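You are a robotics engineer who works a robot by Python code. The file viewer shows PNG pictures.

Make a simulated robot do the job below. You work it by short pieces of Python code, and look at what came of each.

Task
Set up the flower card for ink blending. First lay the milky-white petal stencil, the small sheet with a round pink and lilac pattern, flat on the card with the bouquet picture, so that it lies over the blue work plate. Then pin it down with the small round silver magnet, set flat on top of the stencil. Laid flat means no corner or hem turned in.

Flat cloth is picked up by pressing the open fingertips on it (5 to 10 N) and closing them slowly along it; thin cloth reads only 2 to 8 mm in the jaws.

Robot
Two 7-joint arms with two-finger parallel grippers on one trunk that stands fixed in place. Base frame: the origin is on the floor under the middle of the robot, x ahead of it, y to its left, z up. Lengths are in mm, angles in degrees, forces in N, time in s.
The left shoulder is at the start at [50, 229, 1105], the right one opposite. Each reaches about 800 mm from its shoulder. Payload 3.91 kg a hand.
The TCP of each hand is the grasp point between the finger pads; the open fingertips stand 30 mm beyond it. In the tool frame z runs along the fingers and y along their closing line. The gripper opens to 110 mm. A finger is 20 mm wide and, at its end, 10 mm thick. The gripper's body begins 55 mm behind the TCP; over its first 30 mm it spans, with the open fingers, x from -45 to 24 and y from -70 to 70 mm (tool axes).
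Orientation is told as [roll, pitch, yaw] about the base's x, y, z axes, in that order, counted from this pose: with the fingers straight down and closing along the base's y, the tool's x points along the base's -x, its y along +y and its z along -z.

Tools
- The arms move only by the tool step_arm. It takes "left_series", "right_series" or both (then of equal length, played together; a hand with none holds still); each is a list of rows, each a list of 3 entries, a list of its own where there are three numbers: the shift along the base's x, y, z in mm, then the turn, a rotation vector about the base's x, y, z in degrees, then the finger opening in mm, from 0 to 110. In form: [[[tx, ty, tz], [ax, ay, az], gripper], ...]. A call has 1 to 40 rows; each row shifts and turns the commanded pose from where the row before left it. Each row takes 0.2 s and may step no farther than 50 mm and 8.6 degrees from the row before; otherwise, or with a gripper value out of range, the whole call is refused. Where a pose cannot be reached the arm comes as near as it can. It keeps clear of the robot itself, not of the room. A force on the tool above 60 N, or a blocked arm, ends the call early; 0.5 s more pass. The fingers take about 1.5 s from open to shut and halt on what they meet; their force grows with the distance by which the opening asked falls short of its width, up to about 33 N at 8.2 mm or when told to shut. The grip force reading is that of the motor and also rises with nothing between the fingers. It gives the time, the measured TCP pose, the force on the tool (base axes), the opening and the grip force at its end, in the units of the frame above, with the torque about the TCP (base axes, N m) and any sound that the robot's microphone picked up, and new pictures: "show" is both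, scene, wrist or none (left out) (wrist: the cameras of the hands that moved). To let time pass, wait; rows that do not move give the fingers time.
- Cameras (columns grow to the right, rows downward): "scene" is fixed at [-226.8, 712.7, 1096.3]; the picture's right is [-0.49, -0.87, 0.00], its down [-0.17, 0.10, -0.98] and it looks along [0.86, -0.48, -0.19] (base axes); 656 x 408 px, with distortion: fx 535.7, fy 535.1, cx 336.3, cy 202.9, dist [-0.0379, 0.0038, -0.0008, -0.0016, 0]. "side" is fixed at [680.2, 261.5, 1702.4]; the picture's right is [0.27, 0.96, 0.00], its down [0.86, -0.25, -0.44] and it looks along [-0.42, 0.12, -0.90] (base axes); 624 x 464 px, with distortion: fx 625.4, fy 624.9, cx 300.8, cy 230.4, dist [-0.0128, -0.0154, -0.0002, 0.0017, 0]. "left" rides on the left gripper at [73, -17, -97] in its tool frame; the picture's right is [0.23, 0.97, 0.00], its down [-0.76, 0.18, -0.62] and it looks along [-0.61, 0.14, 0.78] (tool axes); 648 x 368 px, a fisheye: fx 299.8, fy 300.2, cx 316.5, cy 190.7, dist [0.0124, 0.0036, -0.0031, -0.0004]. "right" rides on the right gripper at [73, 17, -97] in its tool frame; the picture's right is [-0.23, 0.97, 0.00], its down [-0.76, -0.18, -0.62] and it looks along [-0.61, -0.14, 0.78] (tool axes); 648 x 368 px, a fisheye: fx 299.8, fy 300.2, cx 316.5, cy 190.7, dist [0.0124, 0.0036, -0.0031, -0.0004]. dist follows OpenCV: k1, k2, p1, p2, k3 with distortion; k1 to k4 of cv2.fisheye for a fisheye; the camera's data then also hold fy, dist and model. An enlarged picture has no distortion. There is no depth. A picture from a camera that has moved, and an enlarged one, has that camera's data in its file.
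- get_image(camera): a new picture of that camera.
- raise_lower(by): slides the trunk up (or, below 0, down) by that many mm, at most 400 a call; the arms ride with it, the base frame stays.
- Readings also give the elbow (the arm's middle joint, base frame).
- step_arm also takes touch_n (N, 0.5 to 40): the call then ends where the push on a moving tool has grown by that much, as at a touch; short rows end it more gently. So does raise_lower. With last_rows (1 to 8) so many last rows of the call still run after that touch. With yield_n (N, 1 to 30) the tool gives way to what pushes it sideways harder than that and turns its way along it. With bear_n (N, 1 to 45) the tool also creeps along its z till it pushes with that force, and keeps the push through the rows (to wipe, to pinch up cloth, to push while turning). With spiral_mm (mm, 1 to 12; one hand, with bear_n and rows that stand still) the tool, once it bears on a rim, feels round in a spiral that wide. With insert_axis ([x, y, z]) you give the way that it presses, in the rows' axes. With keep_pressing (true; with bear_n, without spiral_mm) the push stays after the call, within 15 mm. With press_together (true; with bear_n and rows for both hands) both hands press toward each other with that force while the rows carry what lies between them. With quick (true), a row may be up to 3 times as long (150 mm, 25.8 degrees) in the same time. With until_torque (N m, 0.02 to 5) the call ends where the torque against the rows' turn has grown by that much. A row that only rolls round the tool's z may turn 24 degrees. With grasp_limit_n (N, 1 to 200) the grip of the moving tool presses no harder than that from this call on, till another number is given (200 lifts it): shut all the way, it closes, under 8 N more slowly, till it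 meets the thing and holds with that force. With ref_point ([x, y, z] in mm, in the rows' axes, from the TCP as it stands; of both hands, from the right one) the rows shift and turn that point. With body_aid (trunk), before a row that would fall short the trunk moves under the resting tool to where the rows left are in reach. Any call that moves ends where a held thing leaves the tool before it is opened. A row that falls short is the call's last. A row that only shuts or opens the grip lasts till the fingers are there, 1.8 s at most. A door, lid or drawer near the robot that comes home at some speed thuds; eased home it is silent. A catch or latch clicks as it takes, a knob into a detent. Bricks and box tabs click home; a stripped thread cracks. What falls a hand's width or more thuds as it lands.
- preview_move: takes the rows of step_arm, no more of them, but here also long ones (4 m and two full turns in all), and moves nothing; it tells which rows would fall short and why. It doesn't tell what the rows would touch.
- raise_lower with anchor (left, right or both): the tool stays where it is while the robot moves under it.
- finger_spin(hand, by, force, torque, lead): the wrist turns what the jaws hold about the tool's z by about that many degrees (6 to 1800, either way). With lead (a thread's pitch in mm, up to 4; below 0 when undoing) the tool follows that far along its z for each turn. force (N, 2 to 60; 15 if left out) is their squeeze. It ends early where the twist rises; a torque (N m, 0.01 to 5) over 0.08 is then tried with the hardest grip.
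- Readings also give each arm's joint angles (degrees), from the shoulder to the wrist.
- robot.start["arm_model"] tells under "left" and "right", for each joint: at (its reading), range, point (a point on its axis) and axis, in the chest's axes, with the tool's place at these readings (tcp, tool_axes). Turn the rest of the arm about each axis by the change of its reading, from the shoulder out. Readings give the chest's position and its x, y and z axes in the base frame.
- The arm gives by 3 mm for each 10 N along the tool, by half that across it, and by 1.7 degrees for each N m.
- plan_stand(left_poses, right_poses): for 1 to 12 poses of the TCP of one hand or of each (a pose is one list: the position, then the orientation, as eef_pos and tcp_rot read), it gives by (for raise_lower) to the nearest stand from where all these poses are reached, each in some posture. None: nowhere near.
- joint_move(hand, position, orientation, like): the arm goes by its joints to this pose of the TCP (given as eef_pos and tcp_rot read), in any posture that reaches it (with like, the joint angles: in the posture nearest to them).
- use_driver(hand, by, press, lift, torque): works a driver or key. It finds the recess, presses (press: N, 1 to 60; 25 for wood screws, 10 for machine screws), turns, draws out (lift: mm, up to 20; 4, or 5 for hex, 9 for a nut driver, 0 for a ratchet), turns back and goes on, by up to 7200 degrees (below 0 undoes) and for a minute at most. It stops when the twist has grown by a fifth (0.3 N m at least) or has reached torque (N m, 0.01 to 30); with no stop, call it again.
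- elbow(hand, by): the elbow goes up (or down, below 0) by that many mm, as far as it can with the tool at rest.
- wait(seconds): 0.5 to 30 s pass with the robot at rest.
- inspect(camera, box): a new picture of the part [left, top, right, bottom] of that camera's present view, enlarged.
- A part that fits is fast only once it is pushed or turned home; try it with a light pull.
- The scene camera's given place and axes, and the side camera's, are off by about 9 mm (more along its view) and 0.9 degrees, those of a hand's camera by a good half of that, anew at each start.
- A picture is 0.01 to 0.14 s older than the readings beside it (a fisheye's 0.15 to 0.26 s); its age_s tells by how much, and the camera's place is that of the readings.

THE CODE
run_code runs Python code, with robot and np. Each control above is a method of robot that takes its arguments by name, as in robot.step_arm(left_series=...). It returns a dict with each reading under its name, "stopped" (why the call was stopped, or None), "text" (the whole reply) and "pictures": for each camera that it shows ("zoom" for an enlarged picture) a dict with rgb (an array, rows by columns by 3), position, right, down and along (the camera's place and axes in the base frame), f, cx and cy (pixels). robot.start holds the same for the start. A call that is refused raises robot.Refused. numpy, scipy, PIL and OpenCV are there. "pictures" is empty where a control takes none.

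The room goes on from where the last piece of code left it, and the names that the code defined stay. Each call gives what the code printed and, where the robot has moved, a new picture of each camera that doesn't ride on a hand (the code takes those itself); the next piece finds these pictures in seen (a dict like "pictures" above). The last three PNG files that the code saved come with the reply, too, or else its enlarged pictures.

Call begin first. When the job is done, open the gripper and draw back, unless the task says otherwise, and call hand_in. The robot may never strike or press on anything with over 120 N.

Request:
begin()

```text
The code runs in /workdir/runs/start0.
t: 0.0
left_eef_pos: [331.4, 462.3, 1117.2]
left_tcp_rot: [0.0, -0.1, 0.1]
left_force: [-0.4, -0.8, 0.1]
left_ft_torque: [-0.02, -0.04, 0.03]
left_width: 109.8
left_finger_force: 0.0
left_joint angles: [11.3, 114.5, 6.2, 101.2, 117.7, -101.8, 13.2]
left_elbow: [45.4, 509.6, 1238.1]
right_eef_pos: [458.3, 26.7, 1110.1]
right_tcp_rot: [0.0, -0.1, 0.0]
right_force: [-0.7, -0.2, -0.3]
right_ft_torque: [0.03, -0.03, -0.02]
right_width: 109.9
right_finger_force: 0.0
right_joint angles: [104.8, 3.9, -73.6, 71.1, -80.9, 110.9, -109.0]
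right_elbow: [347.4, -232.8, 1187.4]
trunk travel left (down, up): [-325.0, 178.0]
chest position: [0.5, 0.2, 1104.5]
chest axes: [[1.0, 0.0004, 0.0], [-0.0004, 1.0, 0.0], [0.0, 0.0, 1.0]]
at 0 s; pictures: scene, side
```

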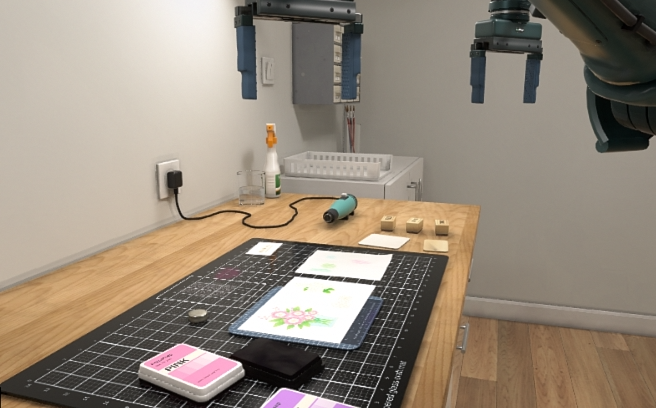

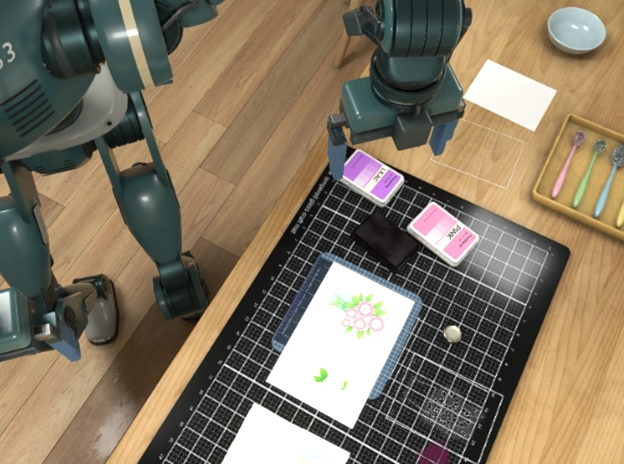

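```python
print(robot.start.keys())
for k,v in robot.start['pictures'].items():
    print(k, {a:b for a,b in v.items() if a!='rgb'})
r=robot.inspect(camera='scene', box=[150,220,410,380])
r=robot.inspect(camera='side', box=[240,240,540,464])
r=robot.inspect(camera='scene', box=[200,225,320,300])
```

```text
dict_keys(['stopped', 'text', 't', 'left_eef_pos', 'left_tcp_rot', 'left_force', 'left_ft_torque', 'left_width', 'left_finger_force', 'left_joint angles', 'left_elbow', 'right_eef_pos', 'right_tcp_rot', 'right_force', 'right_ft_torque', 'right_width', 'right_finger_force', 'right_joint angles', 'right_elbow', 'trunk travel left (down, up)', 'chest position', 'chest axes', 'pictures', 'arm_model'])
scene {'position': array([-226.8,  712.7, 1096.3]), 'right': array([-0.4877, -0.873 ,  0.    ]), 'down': array([-0.1701,  0.095 , -0.9808]), 'along': array([ 0.8563, -0.4784, -0.1949]), 'f': 535.7, 'cx': 336.3, 'cy': 202.9, 'fy': 535.1, 'dist': array([-0.0379,  0.0038, -0.0008, -0.0016,  0.    ]), 'model': 'radial', 'age_s': 0.022}
right {'position': array([ 383.3,   42.5, 1206.6]), 'right': array([0.2274, 0.9738, 0.0014]), 'down': array([ 0.761 , -0.1785,  0.6237]), 'along': array([ 0.6076, -0.1407, -0.7816]), 'f': 299.8, 'cx': 316.5, 'cy': 190.7, 'fy': 300.2, 'dist': array([ 0.0124,  0.0036, -0.0031, -0.0004]), 'model': 'fisheye', 'age_s': 0.242}
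left {'position': array([ 258.4,  445.4, 1215. ]), 'right': array([-0.2305,  0.9731,  0.0025]), 'down': array([0.7606, 0.1785, 0.6241]), 'along': array([ 0.6069,  0.1456, -0.7814]), 'f': 299.8, 'cx': 316.5, 'cy': 190.7, 'fy': 300.2, 'dist': array([ 0.0124,  0.0036, -0.0031, -0.0004]), 'model': 'fisheye', 'age_s': 0.17}
side {'position': array([ 680.2,  261.5, 1702.4]), 'right': array([0.2745, 0.9616, 0.    ]), 'down': array([ 0.8631, -0.2464, -0.4407]), 'along': array([-0.4238,  0.121 , -0.8976]), 'f': 625.4, 'cx': 300.8, 'cy': 230.4, 'fy': 624.9, 'dist': array([-0.0128, -0.0154, -0.0002,  0.0017,  0.    ]), 'model': 'radial', 'age_s': 0.04}
at 0 s; pictures: 002_zoom.png, 003_zoom.png, 004_zoom.png
```

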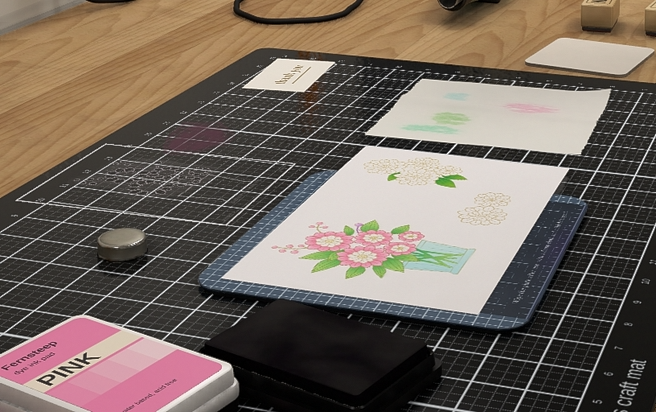

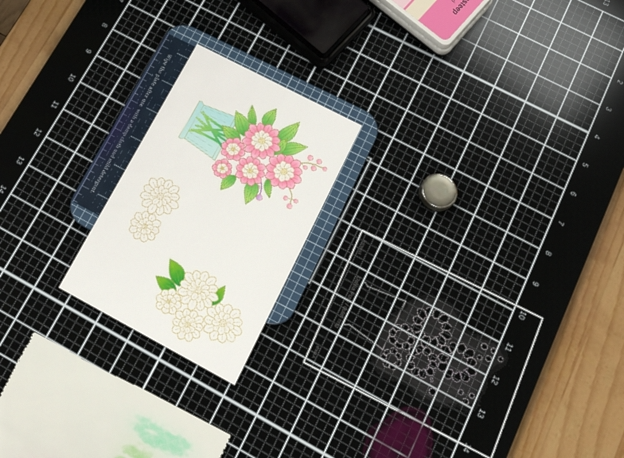

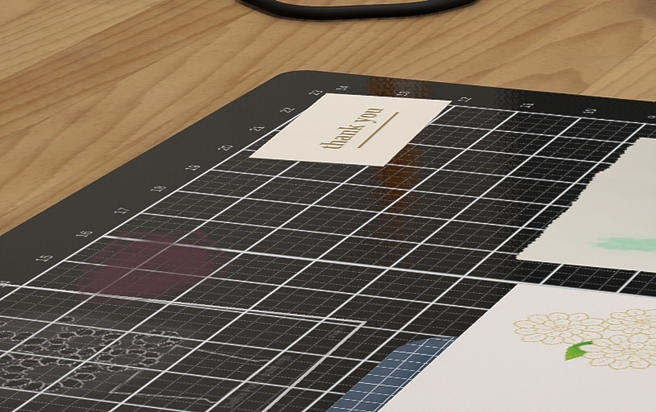

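```python
r=robot.inspect(camera='side', box=[420,40,600,200])
r=robot.inspect(camera='scene', box=[340,200,470,280])
from PIL import Image
a=robot.start['pictures']
Image.fromarray(np.vstack([a['left']['rgb'],a['right']['rgb']])).save('w.png')
```

```text
at 0 s; pictures: w.png
```

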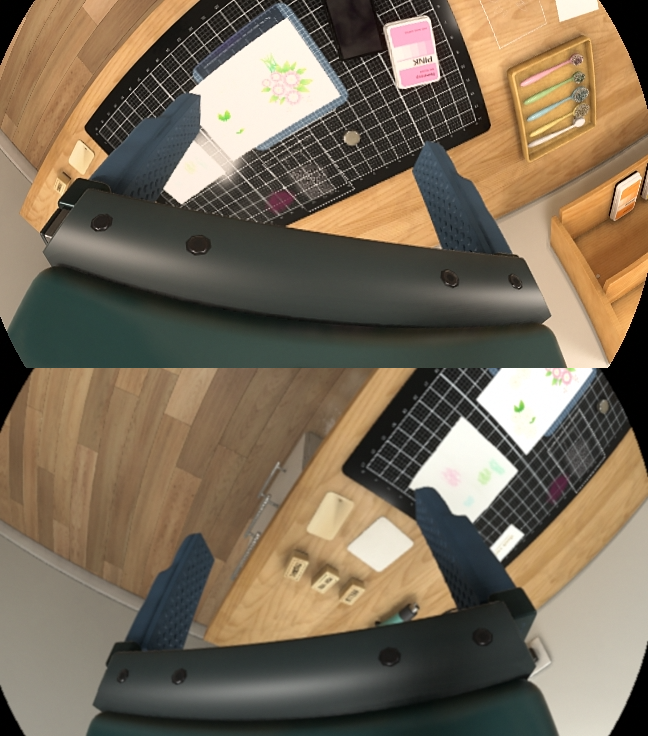

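```python
r=robot.inspect(camera='side', box=[420,40,600,200])
r=robot.inspect(camera='scene', box=[340,200,470,280])
r=robot.inspect(camera='right', box=[280,90,440,250])
```

```text
at 0 s; pictures: 007_zoom.png, 008_zoom.png, 009_zoom.png
```

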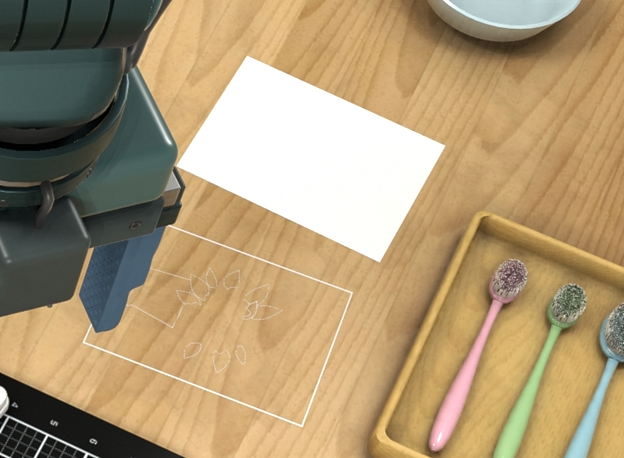

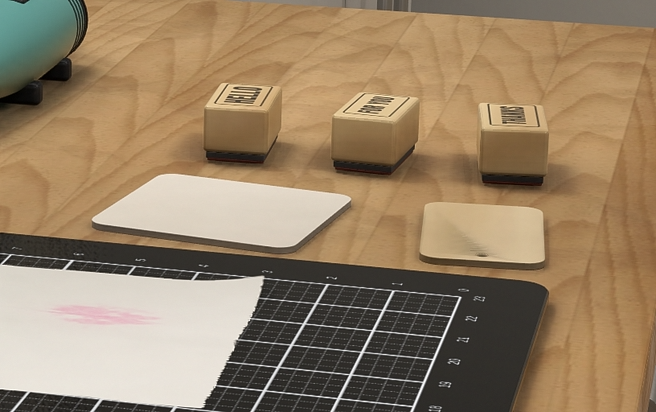

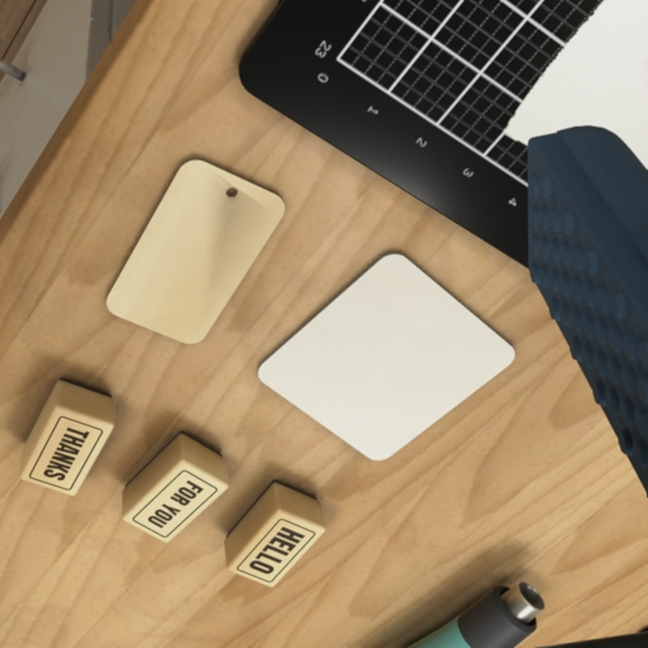

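```python
import cv2
def ray(p,u,v):
    K=np.array([[p['f'],0,p['cx']],[0,p.get('fy',p['f']),p['cy']],[0,0,1.]])
    pt=np.array([[[u,v]]],float)
    if p.get('model')=='fisheye':
        n=cv2.fisheye.undistortPoints(pt,K,np.array(p['dist'],float).reshape(4,1))[0,0]
    elif p.get('dist') is not None:
        n=cv2.undistortPoints(pt,K,np.array(p['dist'],float))[0,0]
    else:
        n=np.array([(u-K[0,2])/K[0,0],(v-K[1,2])/K[1,1]])
    d=n[0]*np.array(p['right'])+n[1]*np.array(p['down'])+np.array(p['along'])
    return np.array(p['position'],float),d/np.linalg.norm(d)
def onz(p,u,v,z):
    o,d=ray(p,u,v); return o+d*(z-o[2])/d[2]
def tri(*rs):
    A=np.zeros((3,3));b=np.zeros(3)
    for o,d in rs:
        M=np.eye(3)-np.outer(d,d);A+=M;b+=M@o
    x=np.linalg.solve(A,b)
    return x,[float(np.linalg.norm(np.cross(x-o,d))) for o,d in rs]
def proj(p,X):
    X=np.atleast_2d(np.array(X,float))-np.array(p['position'])
    c=np.stack([X@np.array(p['right']),X@np.array(p['down']),X@np.array(p['along'])],1)
    K=np.array([[p['f'],0,p['cx']],[0,p.get('fy',p['f']),p['cy']],[0,0,1.]])
    if p.get('model')=='fisheye':
        return cv2.fisheye.projectPoints(c.reshape(-1,1,3),np.zeros(3),np.zeros(3),K,np.array(p['dist'],float).reshape(4,1))[0].reshape(-1,2)
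    d=np.array(p['dist'],float) if p.get('dist') is not None else np.zeros(5)
    return cv2.projectPoints(c.reshape(-1,1,3),np.zeros(3),np.zeros(3),K,d)[0].reshape(-1,2)
np.set_printoptions(precision=1,suppress=True)
S=robot.start['pictures']
print(tri(ray(S['scene'],197,314),ray(S['side'],452,333),ray(S['left'],352,137)))
print(tri(ray(S['scene'],337,348),ray(S['side'],333,262),ray(S['left'],286,18)))
r=robot.inspect(camera='left', box=[440,0,648,160])
print({a:b for a,b in r['pictures']['zoom'].items() if a!='rgb'})
```

```text
(array([471.8, 549.6, 799.1]), [7.643168395690064, 8.229282009740658, 8.250701830757928])
(array([311.9, 415.4, 788.3]), [4.466719968700486, 5.4203261254896615, 2.852822221129264])
{'position': array([ 258.4,  445.4, 1215. ]), 'right': array([-0.2,  1. ,  0. ]), 'down': array([0.8, 0.2, 0.6]), 'along': array([ 0.6,  0.1, -0.8]), 'f': 318.3, 'cx': -34.7, 'cy': 682.4, 'age_s': 0.17}
at 0 s; pictures: 010_zoom.png
```

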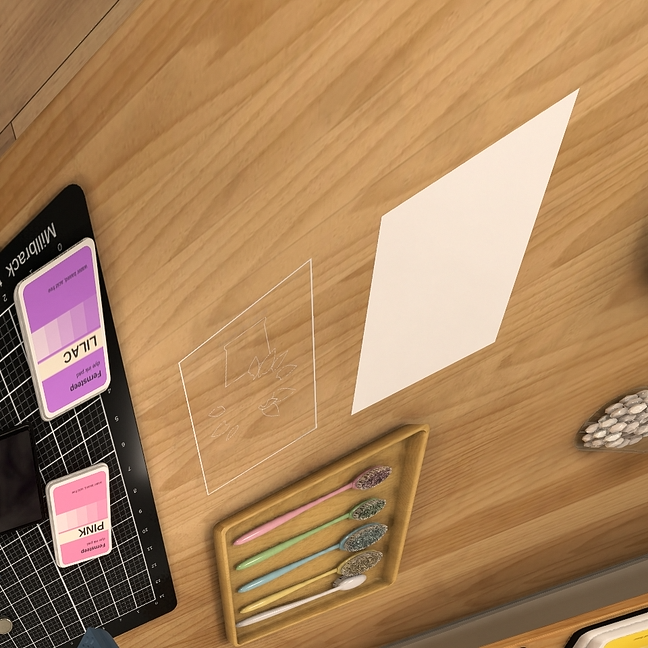

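```python
r=robot.inspect(camera='side', box=[380,340,520,464])
r=robot.inspect(camera='left', box=[240,130,380,240])
r=robot.inspect(camera='left', box=[480,130,648,368])
```

```text
at 0 s; pictures: 011_zoom.png, 012_zoom.png, 013_zoom.png
```

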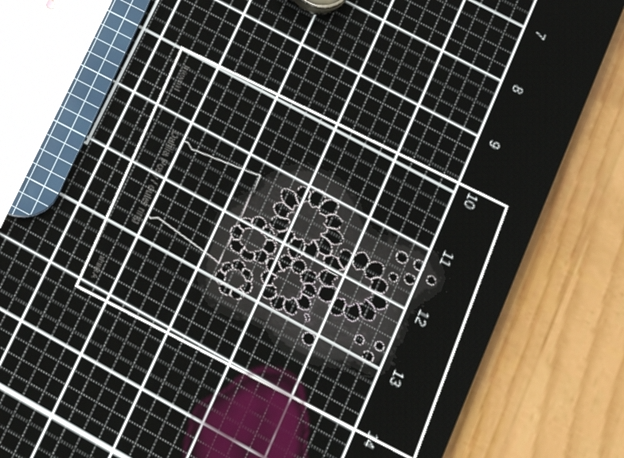

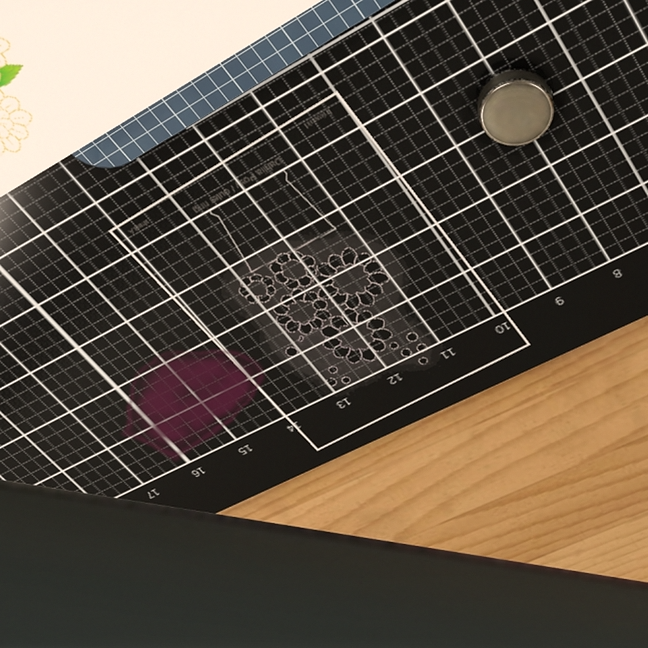

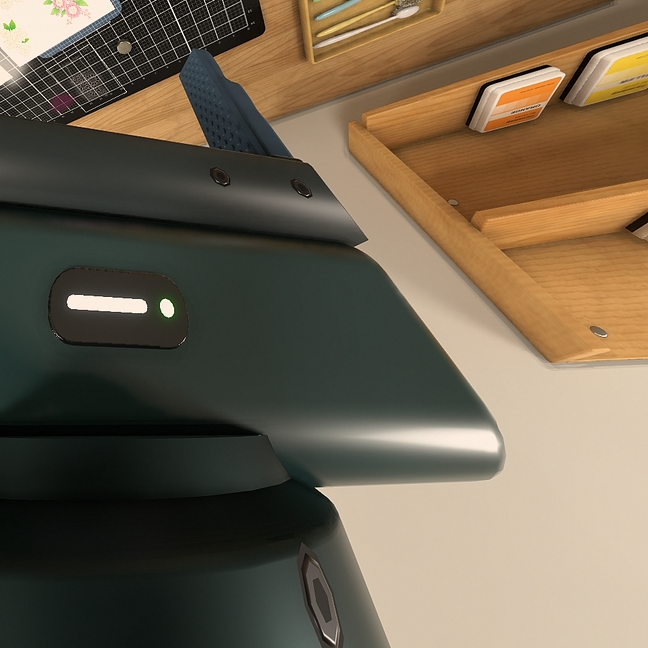

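```python
def ortho(p,z,x0,x1,y0,y1,s=1.0):
    # image: up = +x, left = +y
    xs=np.arange(x1,x0,-1/s); ys=np.arange(y1,y0,-1/s)
    X,Y=np.meshgrid(xs,ys,indexing='ij')
    P=np.stack([X.ravel(),Y.ravel(),np.full(X.size,z)],1)
    uv=proj(p,P).astype(np.float32).reshape(len(xs),len(ys),2)
    behind=((P-np.array(p['position']))@np.array(p['along'])<=0).reshape(len(xs),len(ys))
    uv[behind]=-10
    return cv2.remap(np.ascontiguousarray(p['rgb']),uv[...,0],uv[...,1],cv2.INTER_CUBIC)
def grid(im,x0,x1,y0,y1,s=1.0,step=50):
    im=im.copy()
    for x in range(int(np.ceil(x0/step)*step),int(x1)+1,step):
        r=int((x1-x)*s); cv2.line(im,(0,r),(8,r),(255,0,0),1); cv2.putText(im,str(x),(10,r+4),0,0.4,(255,0,0),1)
        for y in range(int(np.ceil(y0/step)*step),int(y1)+1,step):
            cv2.circle(im,(int((y1-y)*s),r),1,(255,0,0),-1)
    for y in range(int(np.ceil(y0/step)*step),int(y1)+1,step):
        c=int((y1-y)*s); cv2.putText(im,str(y),(c-12,12),0,0.4,(255,0,0),1)
    return im
B=(100,800,-100,1000)
Image.fromarray(grid(ortho(S['side'],788,*B),*B)).save('a.png')
Image.fromarray(grid(ortho(S['left'],788,*B),*B)).save('b.png')
Image.fromarray(grid(ortho(S['scene'],788,*B),*B)).save('c.png')
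```

```text
at 0 s; pictures: a.png, b.png, c.png
```

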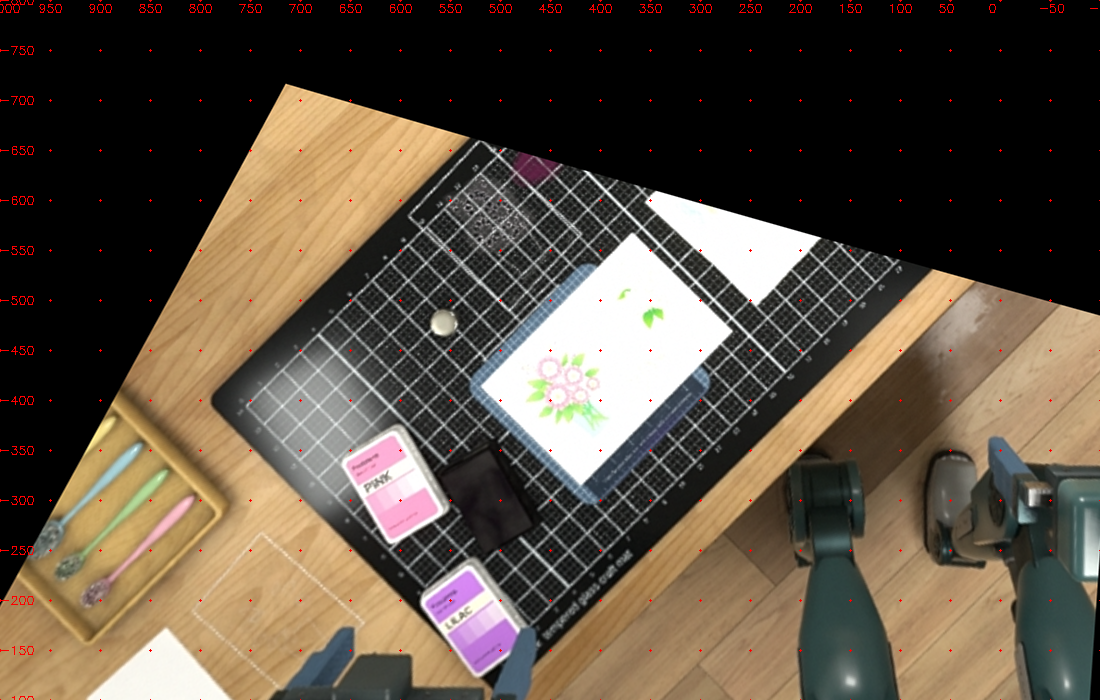

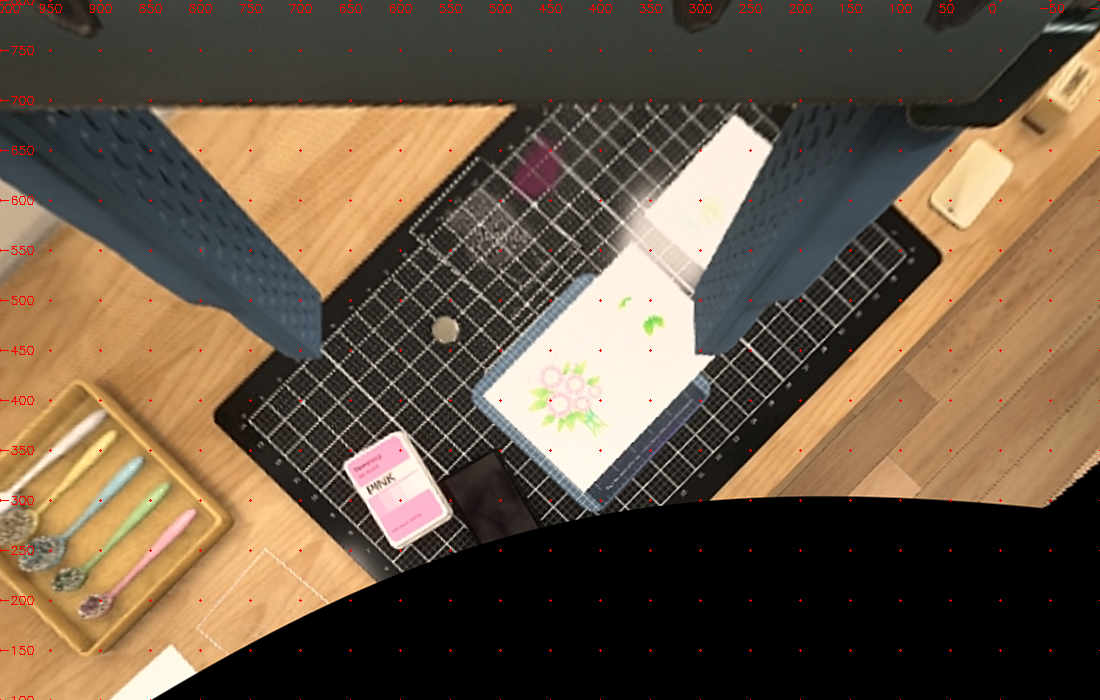

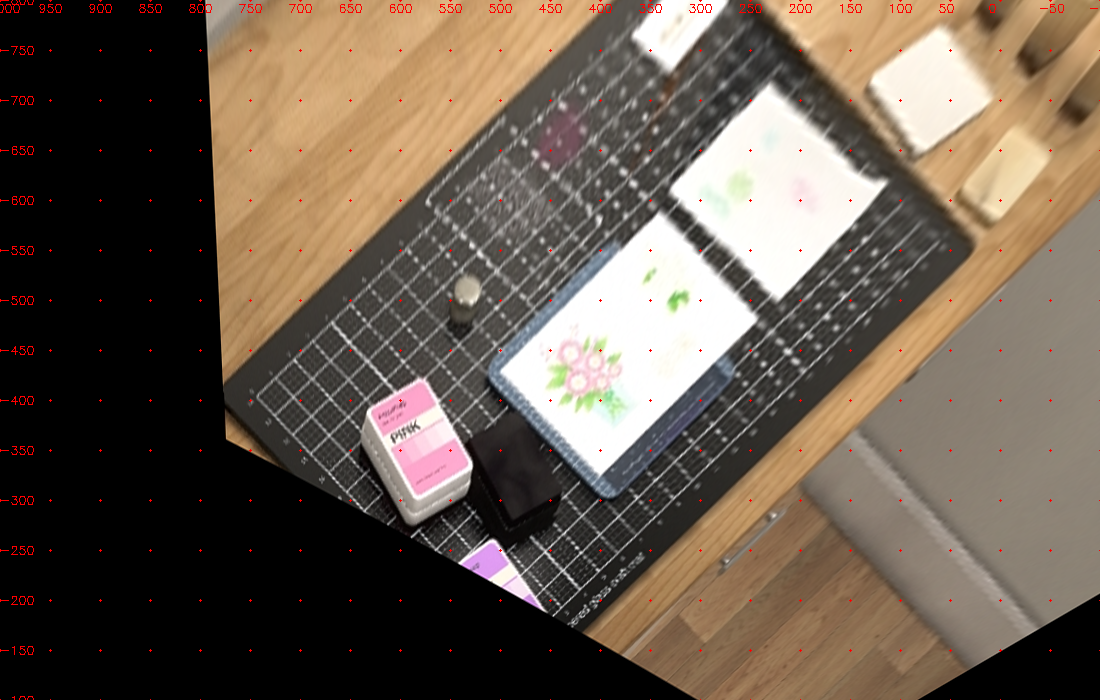

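```python
from scipy.spatial.transform import Rotation as Rot
R0=np.diag([-1.,1,-1])
st=dict(robot.start)
def upd(r):
    for k,v in r.items():
        if k!='pictures': st[k]=v
    return r
def RR(rpy): return Rot.from_euler('xyz',rpy,degrees=True)
def rows_to(pos,rpy,g,hand='left',step=35,astep=7,frm=None,n=None):
    p0,r0=frm if frm else (st[hand+'_eef_pos'],st[hand+'_tcp_rot'])
    d=np.array(pos,float)-np.array(p0)
    rv=(RR(rpy)*RR(r0).inv()).as_rotvec(degrees=True)
    n=n or max(1,int(np.ceil(max(np.linalg.norm(d)/step,np.linalg.norm(rv)/astep))))
    return [[list(map(float,d/n)),list(map(float,rv/n)),float(g)] for _ in range(n)]
def rep(r,hand='left'):
    print('t',r['t'],'stopped',r['stopped'],'pos',np.array(r[hand+'_eef_pos']),'rot',np.array(r[hand+'_tcp_rot']),'F',np.array(r[hand+'_force']),'T',r[hand+'_ft_torque'],'w',r[hand+'_width'],'gf',r[hand+'_finger_force'])
def go(pos,rpy,g,hand='left',step=35,astep=7,n=None,**kw):
    r=upd(robot.step_arm(**{hand+'_series':rows_to(pos,rpy,g,hand,step,astep,n=n)},**kw)); rep(r,hand); return r
def snap(cam='left'):
    r=robot.get_image(camera=cam); return r['pictures'][cam]
def zoom(cam,box):
    return robot.inspect(camera=cam,box=[int(b) for b in box])['pictures']['zoom']
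print(robot.preview_move(left_series=rows_to([530,480,930],[0,0,45],110))['text'])
```

```text
every row is in reach
at 0 s; pictures: scene, side
```

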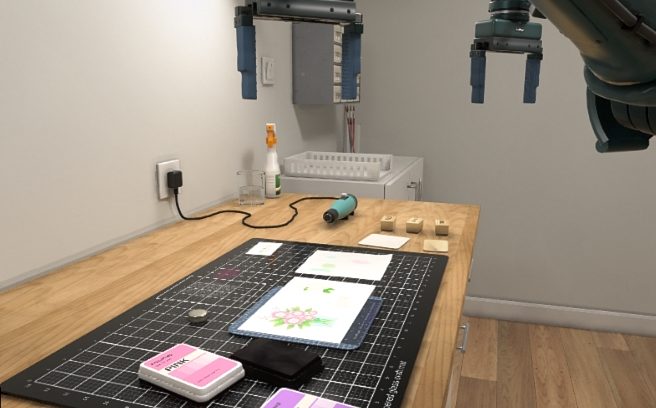

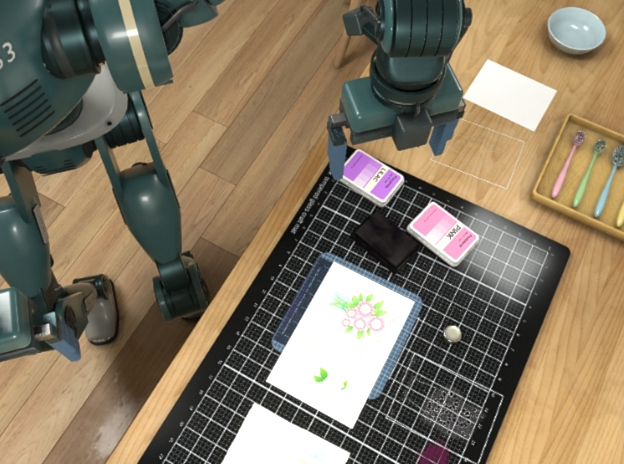

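```python
go([530,480,930],[0,0,45],110)
robot.wait(seconds=0.5)
P1=snap(); Image.fromarray(P1['rgb']).save('a.png')
Z1=zoom('left',[200,0,440,240])
Image.fromarray(Z1['rgb']).save('b.png')
print(st['left_joint angles'],st['left_elbow'])
```

```text
t 2.1 stopped None pos [530.8 478.1 930. ] rot [ 0.2  0.4 45.1] F [-0.7 -0.7  0.7] T [0.02, 0.01, -0.02] w 109.8 gf 0.1
[-57.0, 135.2, 24.5, 61.9, 132.0, -70.0, 40.5] [249.3, 440.9, 1213.7]
at 3 s; pictures: scene, side, a.png, b.png
```

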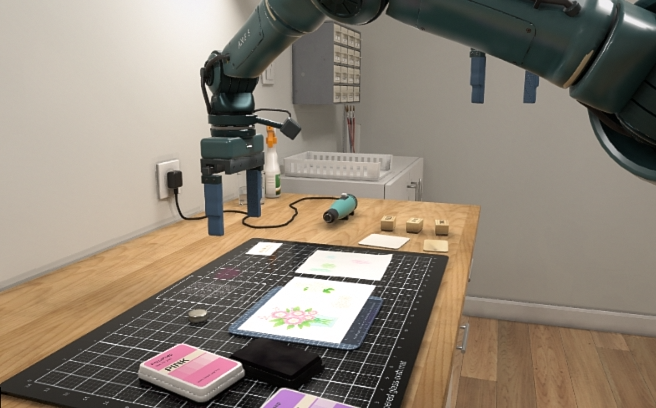

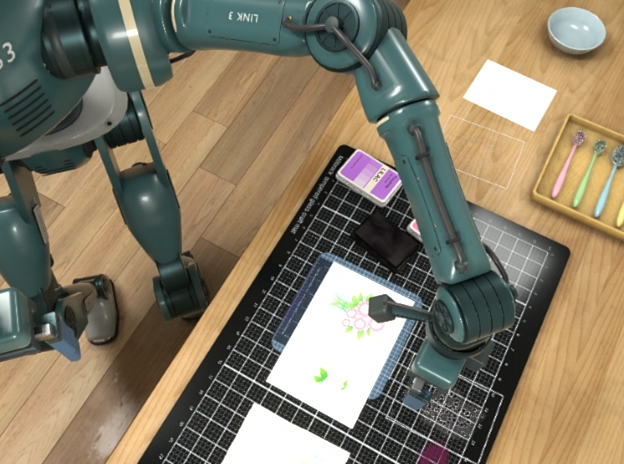

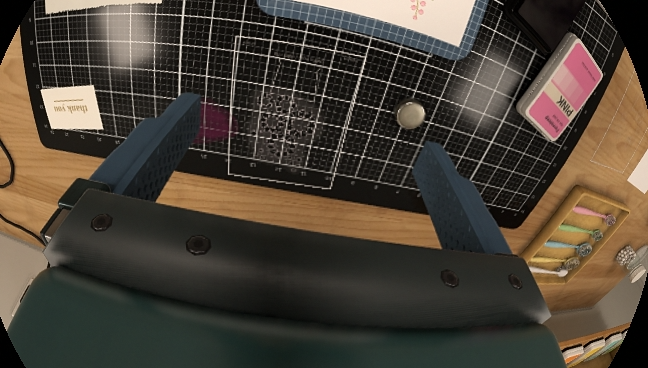

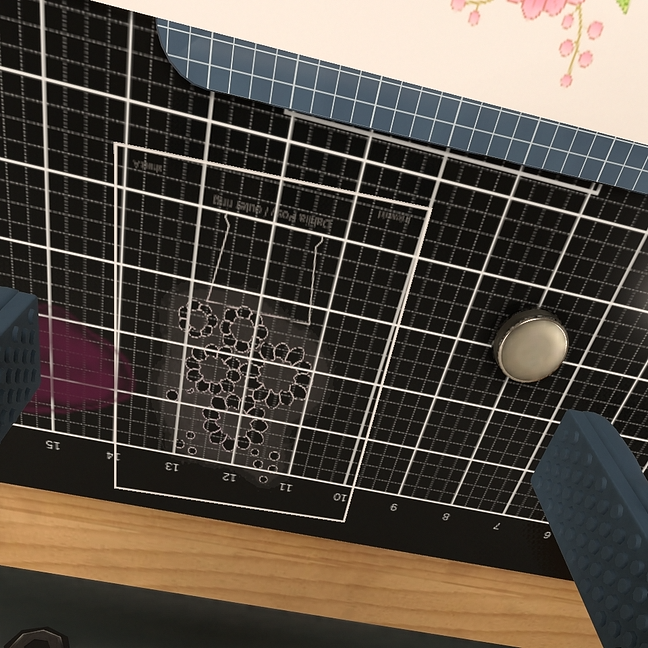

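```python
Z2=zoom('left',[215,30,375,190])
Z3=zoom('left',[245,85,335,175])
Z4=zoom('side',[400,0,624,170])
```

```text
at 3 s; pictures: 021_zoom.png, 022_zoom.png, 023_zoom.png
```

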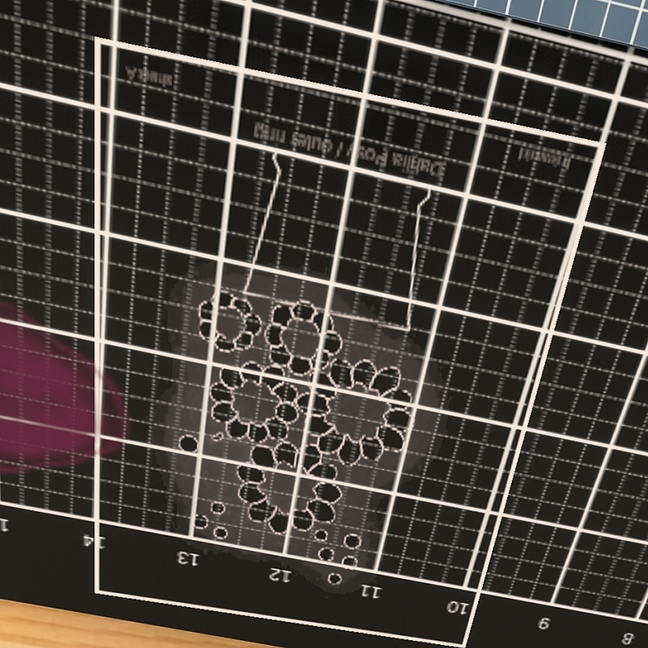

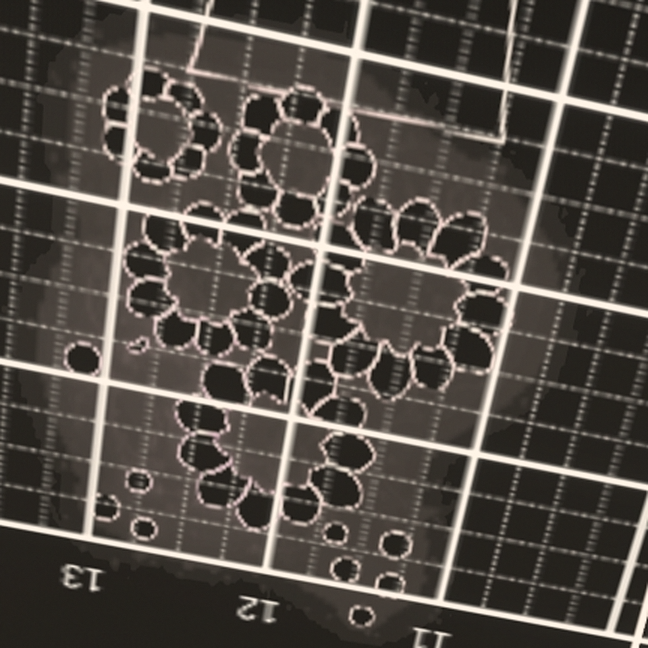

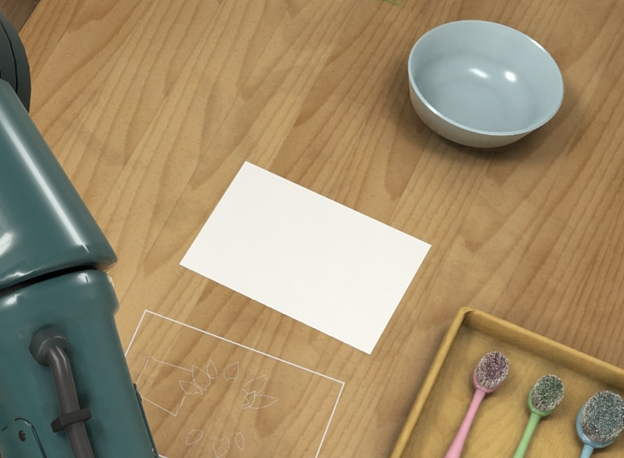

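```python
for z in (780,785,790):
    C=np.array([onz(Z2,u,v,z) for u,v in [(97,40),(603,146),(465,645),(97,592)]])
    print(z,C[:,:2].tolist(),np.linalg.norm(C-np.roll(C,-1,0),axis=1))
    g=np.array([onz(Z2,u,v,z) for u,v in [(97,523),(468,588)]]); print(' 4 inch:',np.linalg.norm(g[0]-g[1]))
go([400,375,930],[0,0,45],110)
robot.wait(seconds=0.5)
P2=snap(); Image.fromarray(P2['rgb']).save('a.png')
Z5=zoom('left',[170,0,470,220])
Image.fromarray(Z5['rgb']).save('b.png')
```

```text
780 [[564.5151524715546, 410.9851936761087], [484.9709143611962, 484.4645437773633], [580.0321635529477, 587.8519141370709], [659.7785848884005, 514.9573431915394]] [108.3 140.4 108.  141. ]
 4 inch: 104.51726696406347
785 [[563.0313531061852, 411.04990394832873], [485.0882470028791, 483.0502011087368], [578.2360249951187, 584.3565052373715], [656.3772446128692, 512.9292163157032]] [106.1 137.6 105.9 138.2]
 4 inch: 102.41345724256475
790 [[561.5475537408157, 411.11461422054873], [485.2055796445619, 481.6358584401104], [576.4398864372896, 580.861096337672], [652.9759043373376, 510.90108943986706]] [103.9 134.8 103.7 135.3]
 4 inch: 100.30964752106578
t 4.1 stopped None pos [399.  376.2 930.5] rot [-0.2 -0.3 45.1] F [-0.1 -0.1 -0.4] T [0.01, 0.0, -0.01] w 109.8 gf 0.1
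at 5 s; pictures: scene, side, a.png, b.png
```

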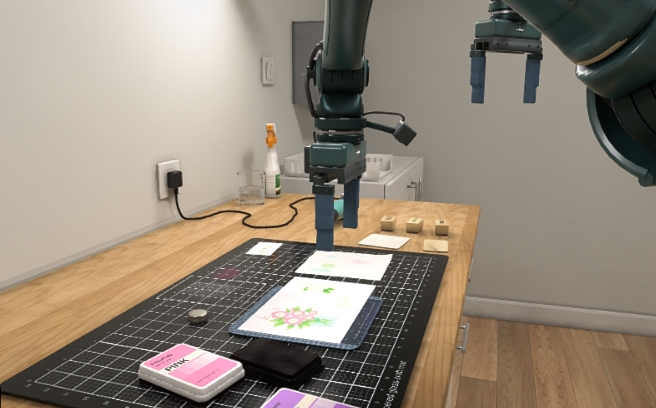

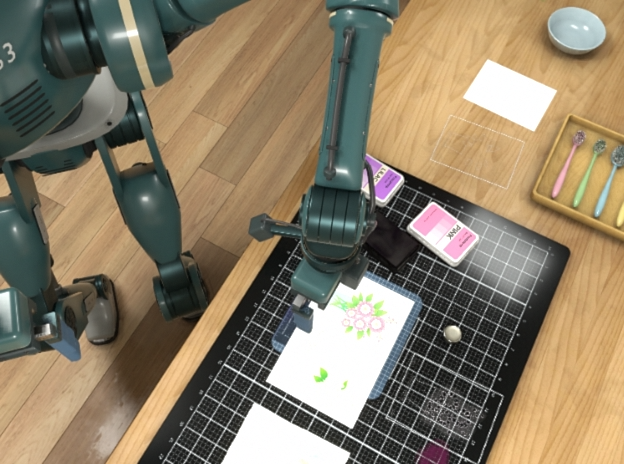

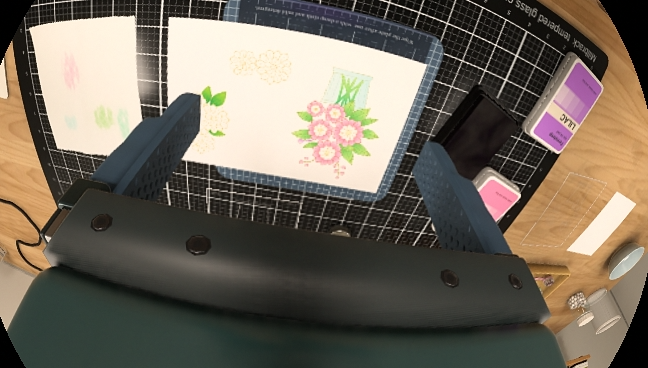

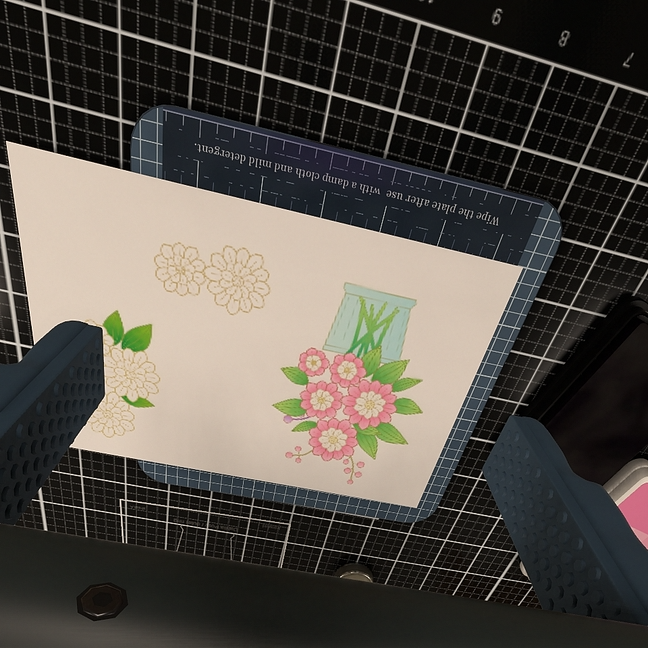

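```python
TH=45.
ea=np.array([np.cos(np.radians(TH)),np.sin(np.radians(TH)),0]); eb=np.array([-ea[1],ea[0],0])
def W(a,b,z): return a*ea+b*eb+np.array([0,0,z])
def AB(p): p=np.array(p); return np.array([p@ea,p@eb,p[2]])
def orthoT(p,z,a0,a1,b0,b1,s=3.0,g=True,step=20):
    xs=np.arange(a1,a0,-1/s); ys=np.arange(b1,b0,-1/s)
    X,Y=np.meshgrid(xs,ys,indexing='ij')
    P=X.reshape(-1,1)*ea+Y.reshape(-1,1)*eb+np.array([0,0,z])
    uv=proj(p,P).astype(np.float32).reshape(len(xs),len(ys),2)
    im=cv2.remap(np.ascontiguousarray(p['rgb']),uv[...,0],uv[...,1],cv2.INTER_CUBIC)
    return grid(im,a0,a1,b0,b1,s,step) if g else im
Image.fromarray(orthoT(Z5,791,460,700,-160,120)).save('a.png')
Image.fromarray(orthoT(Z1,787,640,860,-160,120)).save('b.png')
# triangulate
for nm,u1,u2 in [('berry',(566,81),(350,481)),('berry2',(474,18),(297,459))]:
    x,e=tri(ray(Z1,*u1),ray(Z5,*u2)); print(nm,x,AB(x),e)
x,e=tri(ray(Z1,115,144),ray(Z5,121,500)); print(x,AB(x),e)
```

```text
berry [434.8 470.9 789.8] [640.4  25.5 789.8] [0.09917814072631594, 0.09917814072644454]
berry2 [452.5 442.  789.9] [632.5  -7.5 789.9] [0.07310901472665686, 0.07310901472684765]
[562.  412.  786.5] [ 688.7 -106.   786.5] [1.1272094363458374, 1.1272094363459448]
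at 5 s; pictures: a.png, b.png
```

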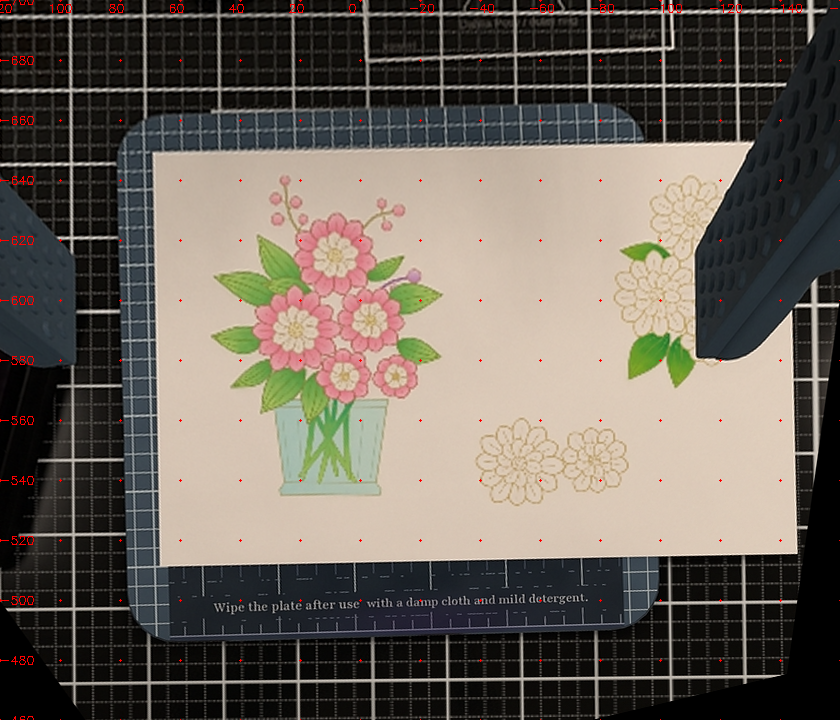

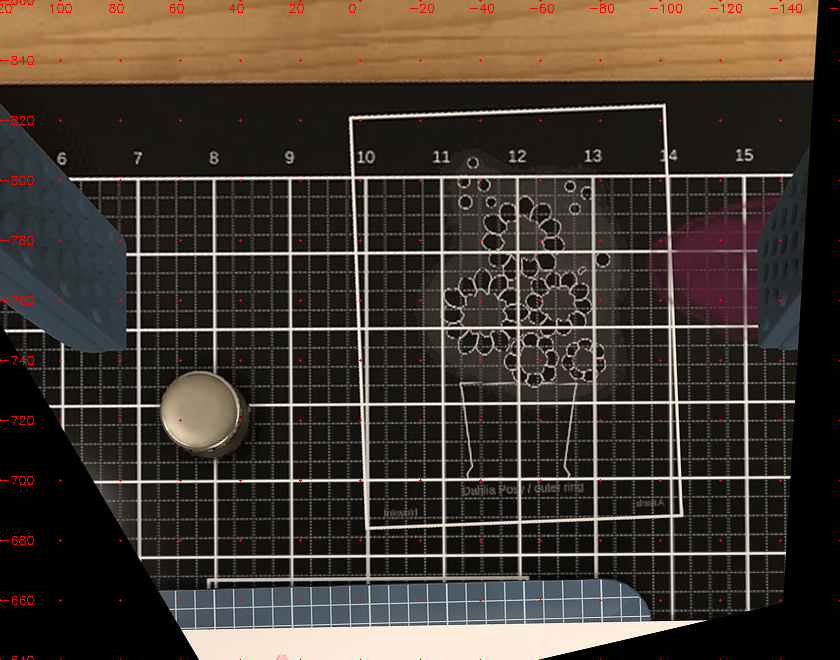

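```python
G=W(745,-52.6,850)
go(W(745,-52.6,900),[0,0,47.4],52)
go(G,[0,0,47.4],52,step=20)
r=upd(robot.wait(seconds=0.6)); rep(r); print(AB(r['left_eef_pos']))
P3=snap(); Image.fromarray(P3['rgb']).save('a.png')
Z6=zoom('left',[170,0,470,240])
Image.fromarray(Z6['rgb']).save('b.png')
Image.fromarray(orthoT(Z6,787,640,860,-160,120)).save('c.png')
print(st['left_joint angles'])
```

```text
t 6.5 stopped None pos [564.9 488.2 899.4] rot [ 0.  -0.1 47.1] F [0.5 1.1 0. ] T [-0.02, -0.02, -0.01] w 51.7 gf 0.1
t 6.9 stopped None pos [563.7 488.6 892.3] rot [ 0.1 -0.1 47.1] F [ 0.  -0.1 -0.8] T [-0.03, 0.0, 0.0] w 51.7 gf 0.0
t 7.5 stopped None pos [562.1 490.1 892.4] rot [ 0.1 -0.1 47.1] F [-0.5 -0.1  0. ] T [-0.03, -0.03, -0.04] w 51.7 gf 0.0
[744.  -50.9 892.4]
[-66.7, 146.1, 10.3, 47.2, 155.2, -65.5, 30.1]
at 8 s; pictures: scene, side, a.png, b.png, c.png
```

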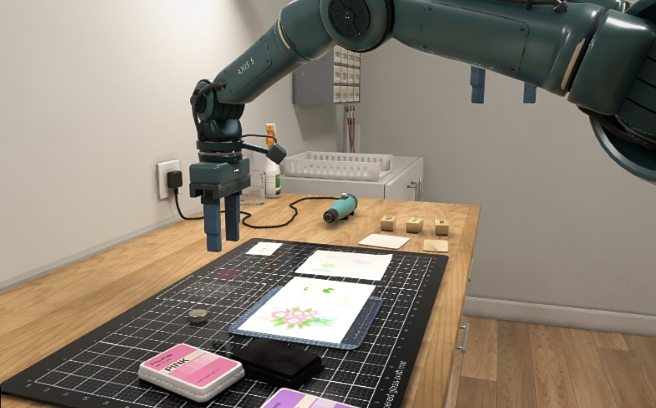

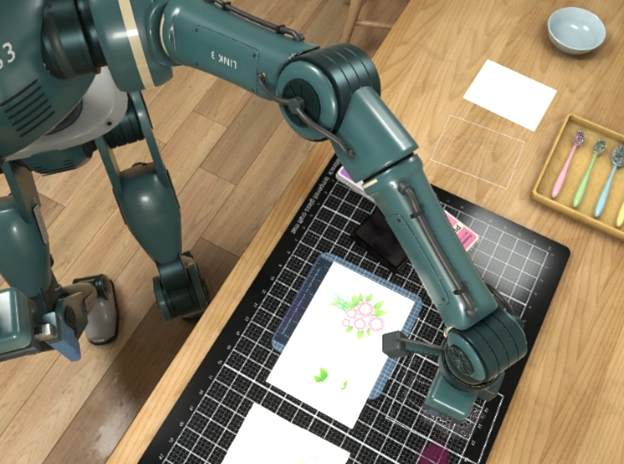

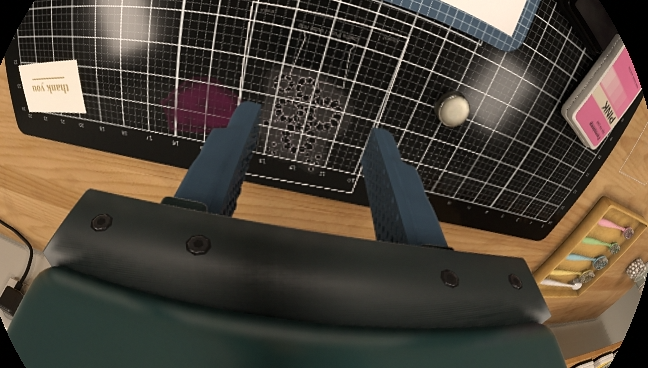

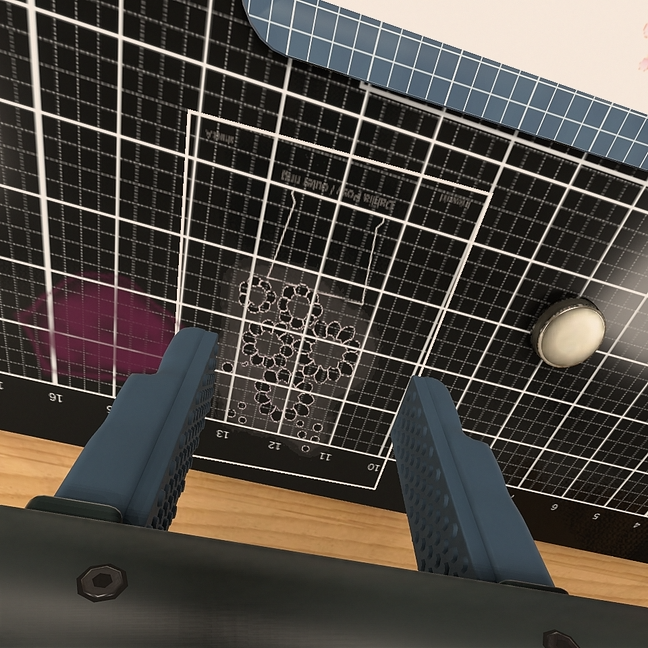

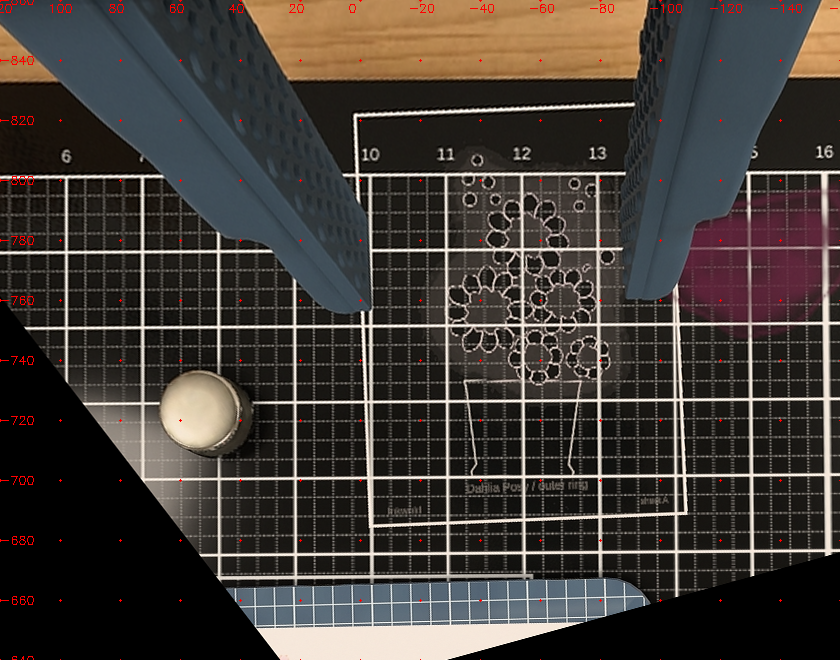

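```python
print(robot.start['arm_model']['left'])
print(r['text'])
print(robot.preview_move(left_series=[[[0,0,0],[0,0,0],52]])['text'])
print(robot.preview_move(left_series=[[[0,0,-20],[0,0,0],52]]*4)['text'])
poses=[list(W(745,-52.6,812))+[0,0,47.4],list(W(745,-52.6,900))+[0,0,47.4],list(W(580,10,812))+[0,0,46.4],list(W(720,50,812))+[0,0,46.4]]
try:
    print(robot.plan_stand(left_poses=[[float(x) for x in p] for p in poses])['text'])
except Exception as e: print(e)
```

```text
{'at': [11.29, 114.45, 6.19, 101.25, 117.65, -101.85, 13.16], 'range': [[-66.0, 170.0], [-23.0, 147.0], [-147.0, 147.0], [2.0, 144.0], [-164.0, 164.0], [-115.0, 115.0], [-172.0, 172.0]], 'point': [[50.0, 164.6, 0.0], [50.0, 229.0, 0.0], [42.5, 313.7, 37.8], [44.0, 510.3, 131.7], [137.6, 506.7, 160.5], [332.1, 461.6, 202.6], [332.1, 461.6, 147.6]], 'axis': [[0.0, -1.0, 0.0], [0.9806, 0.0, 0.1958], [0.081, -0.9103, -0.4059], [0.2829, 0.4115, -0.8664], [-0.9532, 0.2213, -0.2061], [-0.226, -0.9741, -0.0008], [-0.001, -0.0006, 1.0]], 'slides': [False, False, False, False, False, False, False], 'tcp': [332.3, 461.7, 12.6], 'tool_axes': [[-1.0, -0.0017, -0.001], [-0.0017, 1.0, 0.0006], [0.001, 0.0006, -1.0]]}
t: 7.5
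left_eef_pos: [562.1, 490.1, 892.4]
left_tcp_rot: [0.1, -0.1, 47.1]
left_force: [-0.5, -0.1, 0.0]
left_mean force: [-0.09, 0.26, -0.09]
left_ft_torque: [-0.03, -0.03, -0.04]
left_width: 51.7
left_finger_force: 0.0
left_joint angles: [-66.7, 146.1, 10.3, 47.2, 155.2, -65.5, 30.1]
left_elbow: [296.5, 397.1, 1188.2]
right_eef_pos: [458.3, 26.7, 1110.1]
right_tcp_rot: [0.0, -0.1, 0.0]
right_force: [-1.2, -0.2, -0.5]
right_mean force: [0.0, 0.1, 0.15]
right_ft_torque: [-0.02, 0.02, 0.0]
right_width: 109.9
right_finger_force: 0.1
right_joint angles: [104.9, 3.9, -73.6, 71.0, -80.9, 110.9, -109.0]
right_elbow: [347.4, -232.8, 1187.4]
trunk travel left (down, up): [-325.0, 178.0]
chest position: [0.3, 0.2, 1104.5]
chest axes: [[1.0, 0.0, 0.0], [0.0, 1.0, 0.0], [0.0, 0.0, 1.0]]
every row is in reach
left hand would fall short: row 1, 2, 3, 4 (row 1: joint 1, 2 at its end (1 is at the shoulder); short by 15.0 mm and 0.0 degrees; another posture of the arm reaches the last pose; with body_aid the robot looks for a place from which the rows are in reach)
by: None
at 8 s; pictures: scene, side
```

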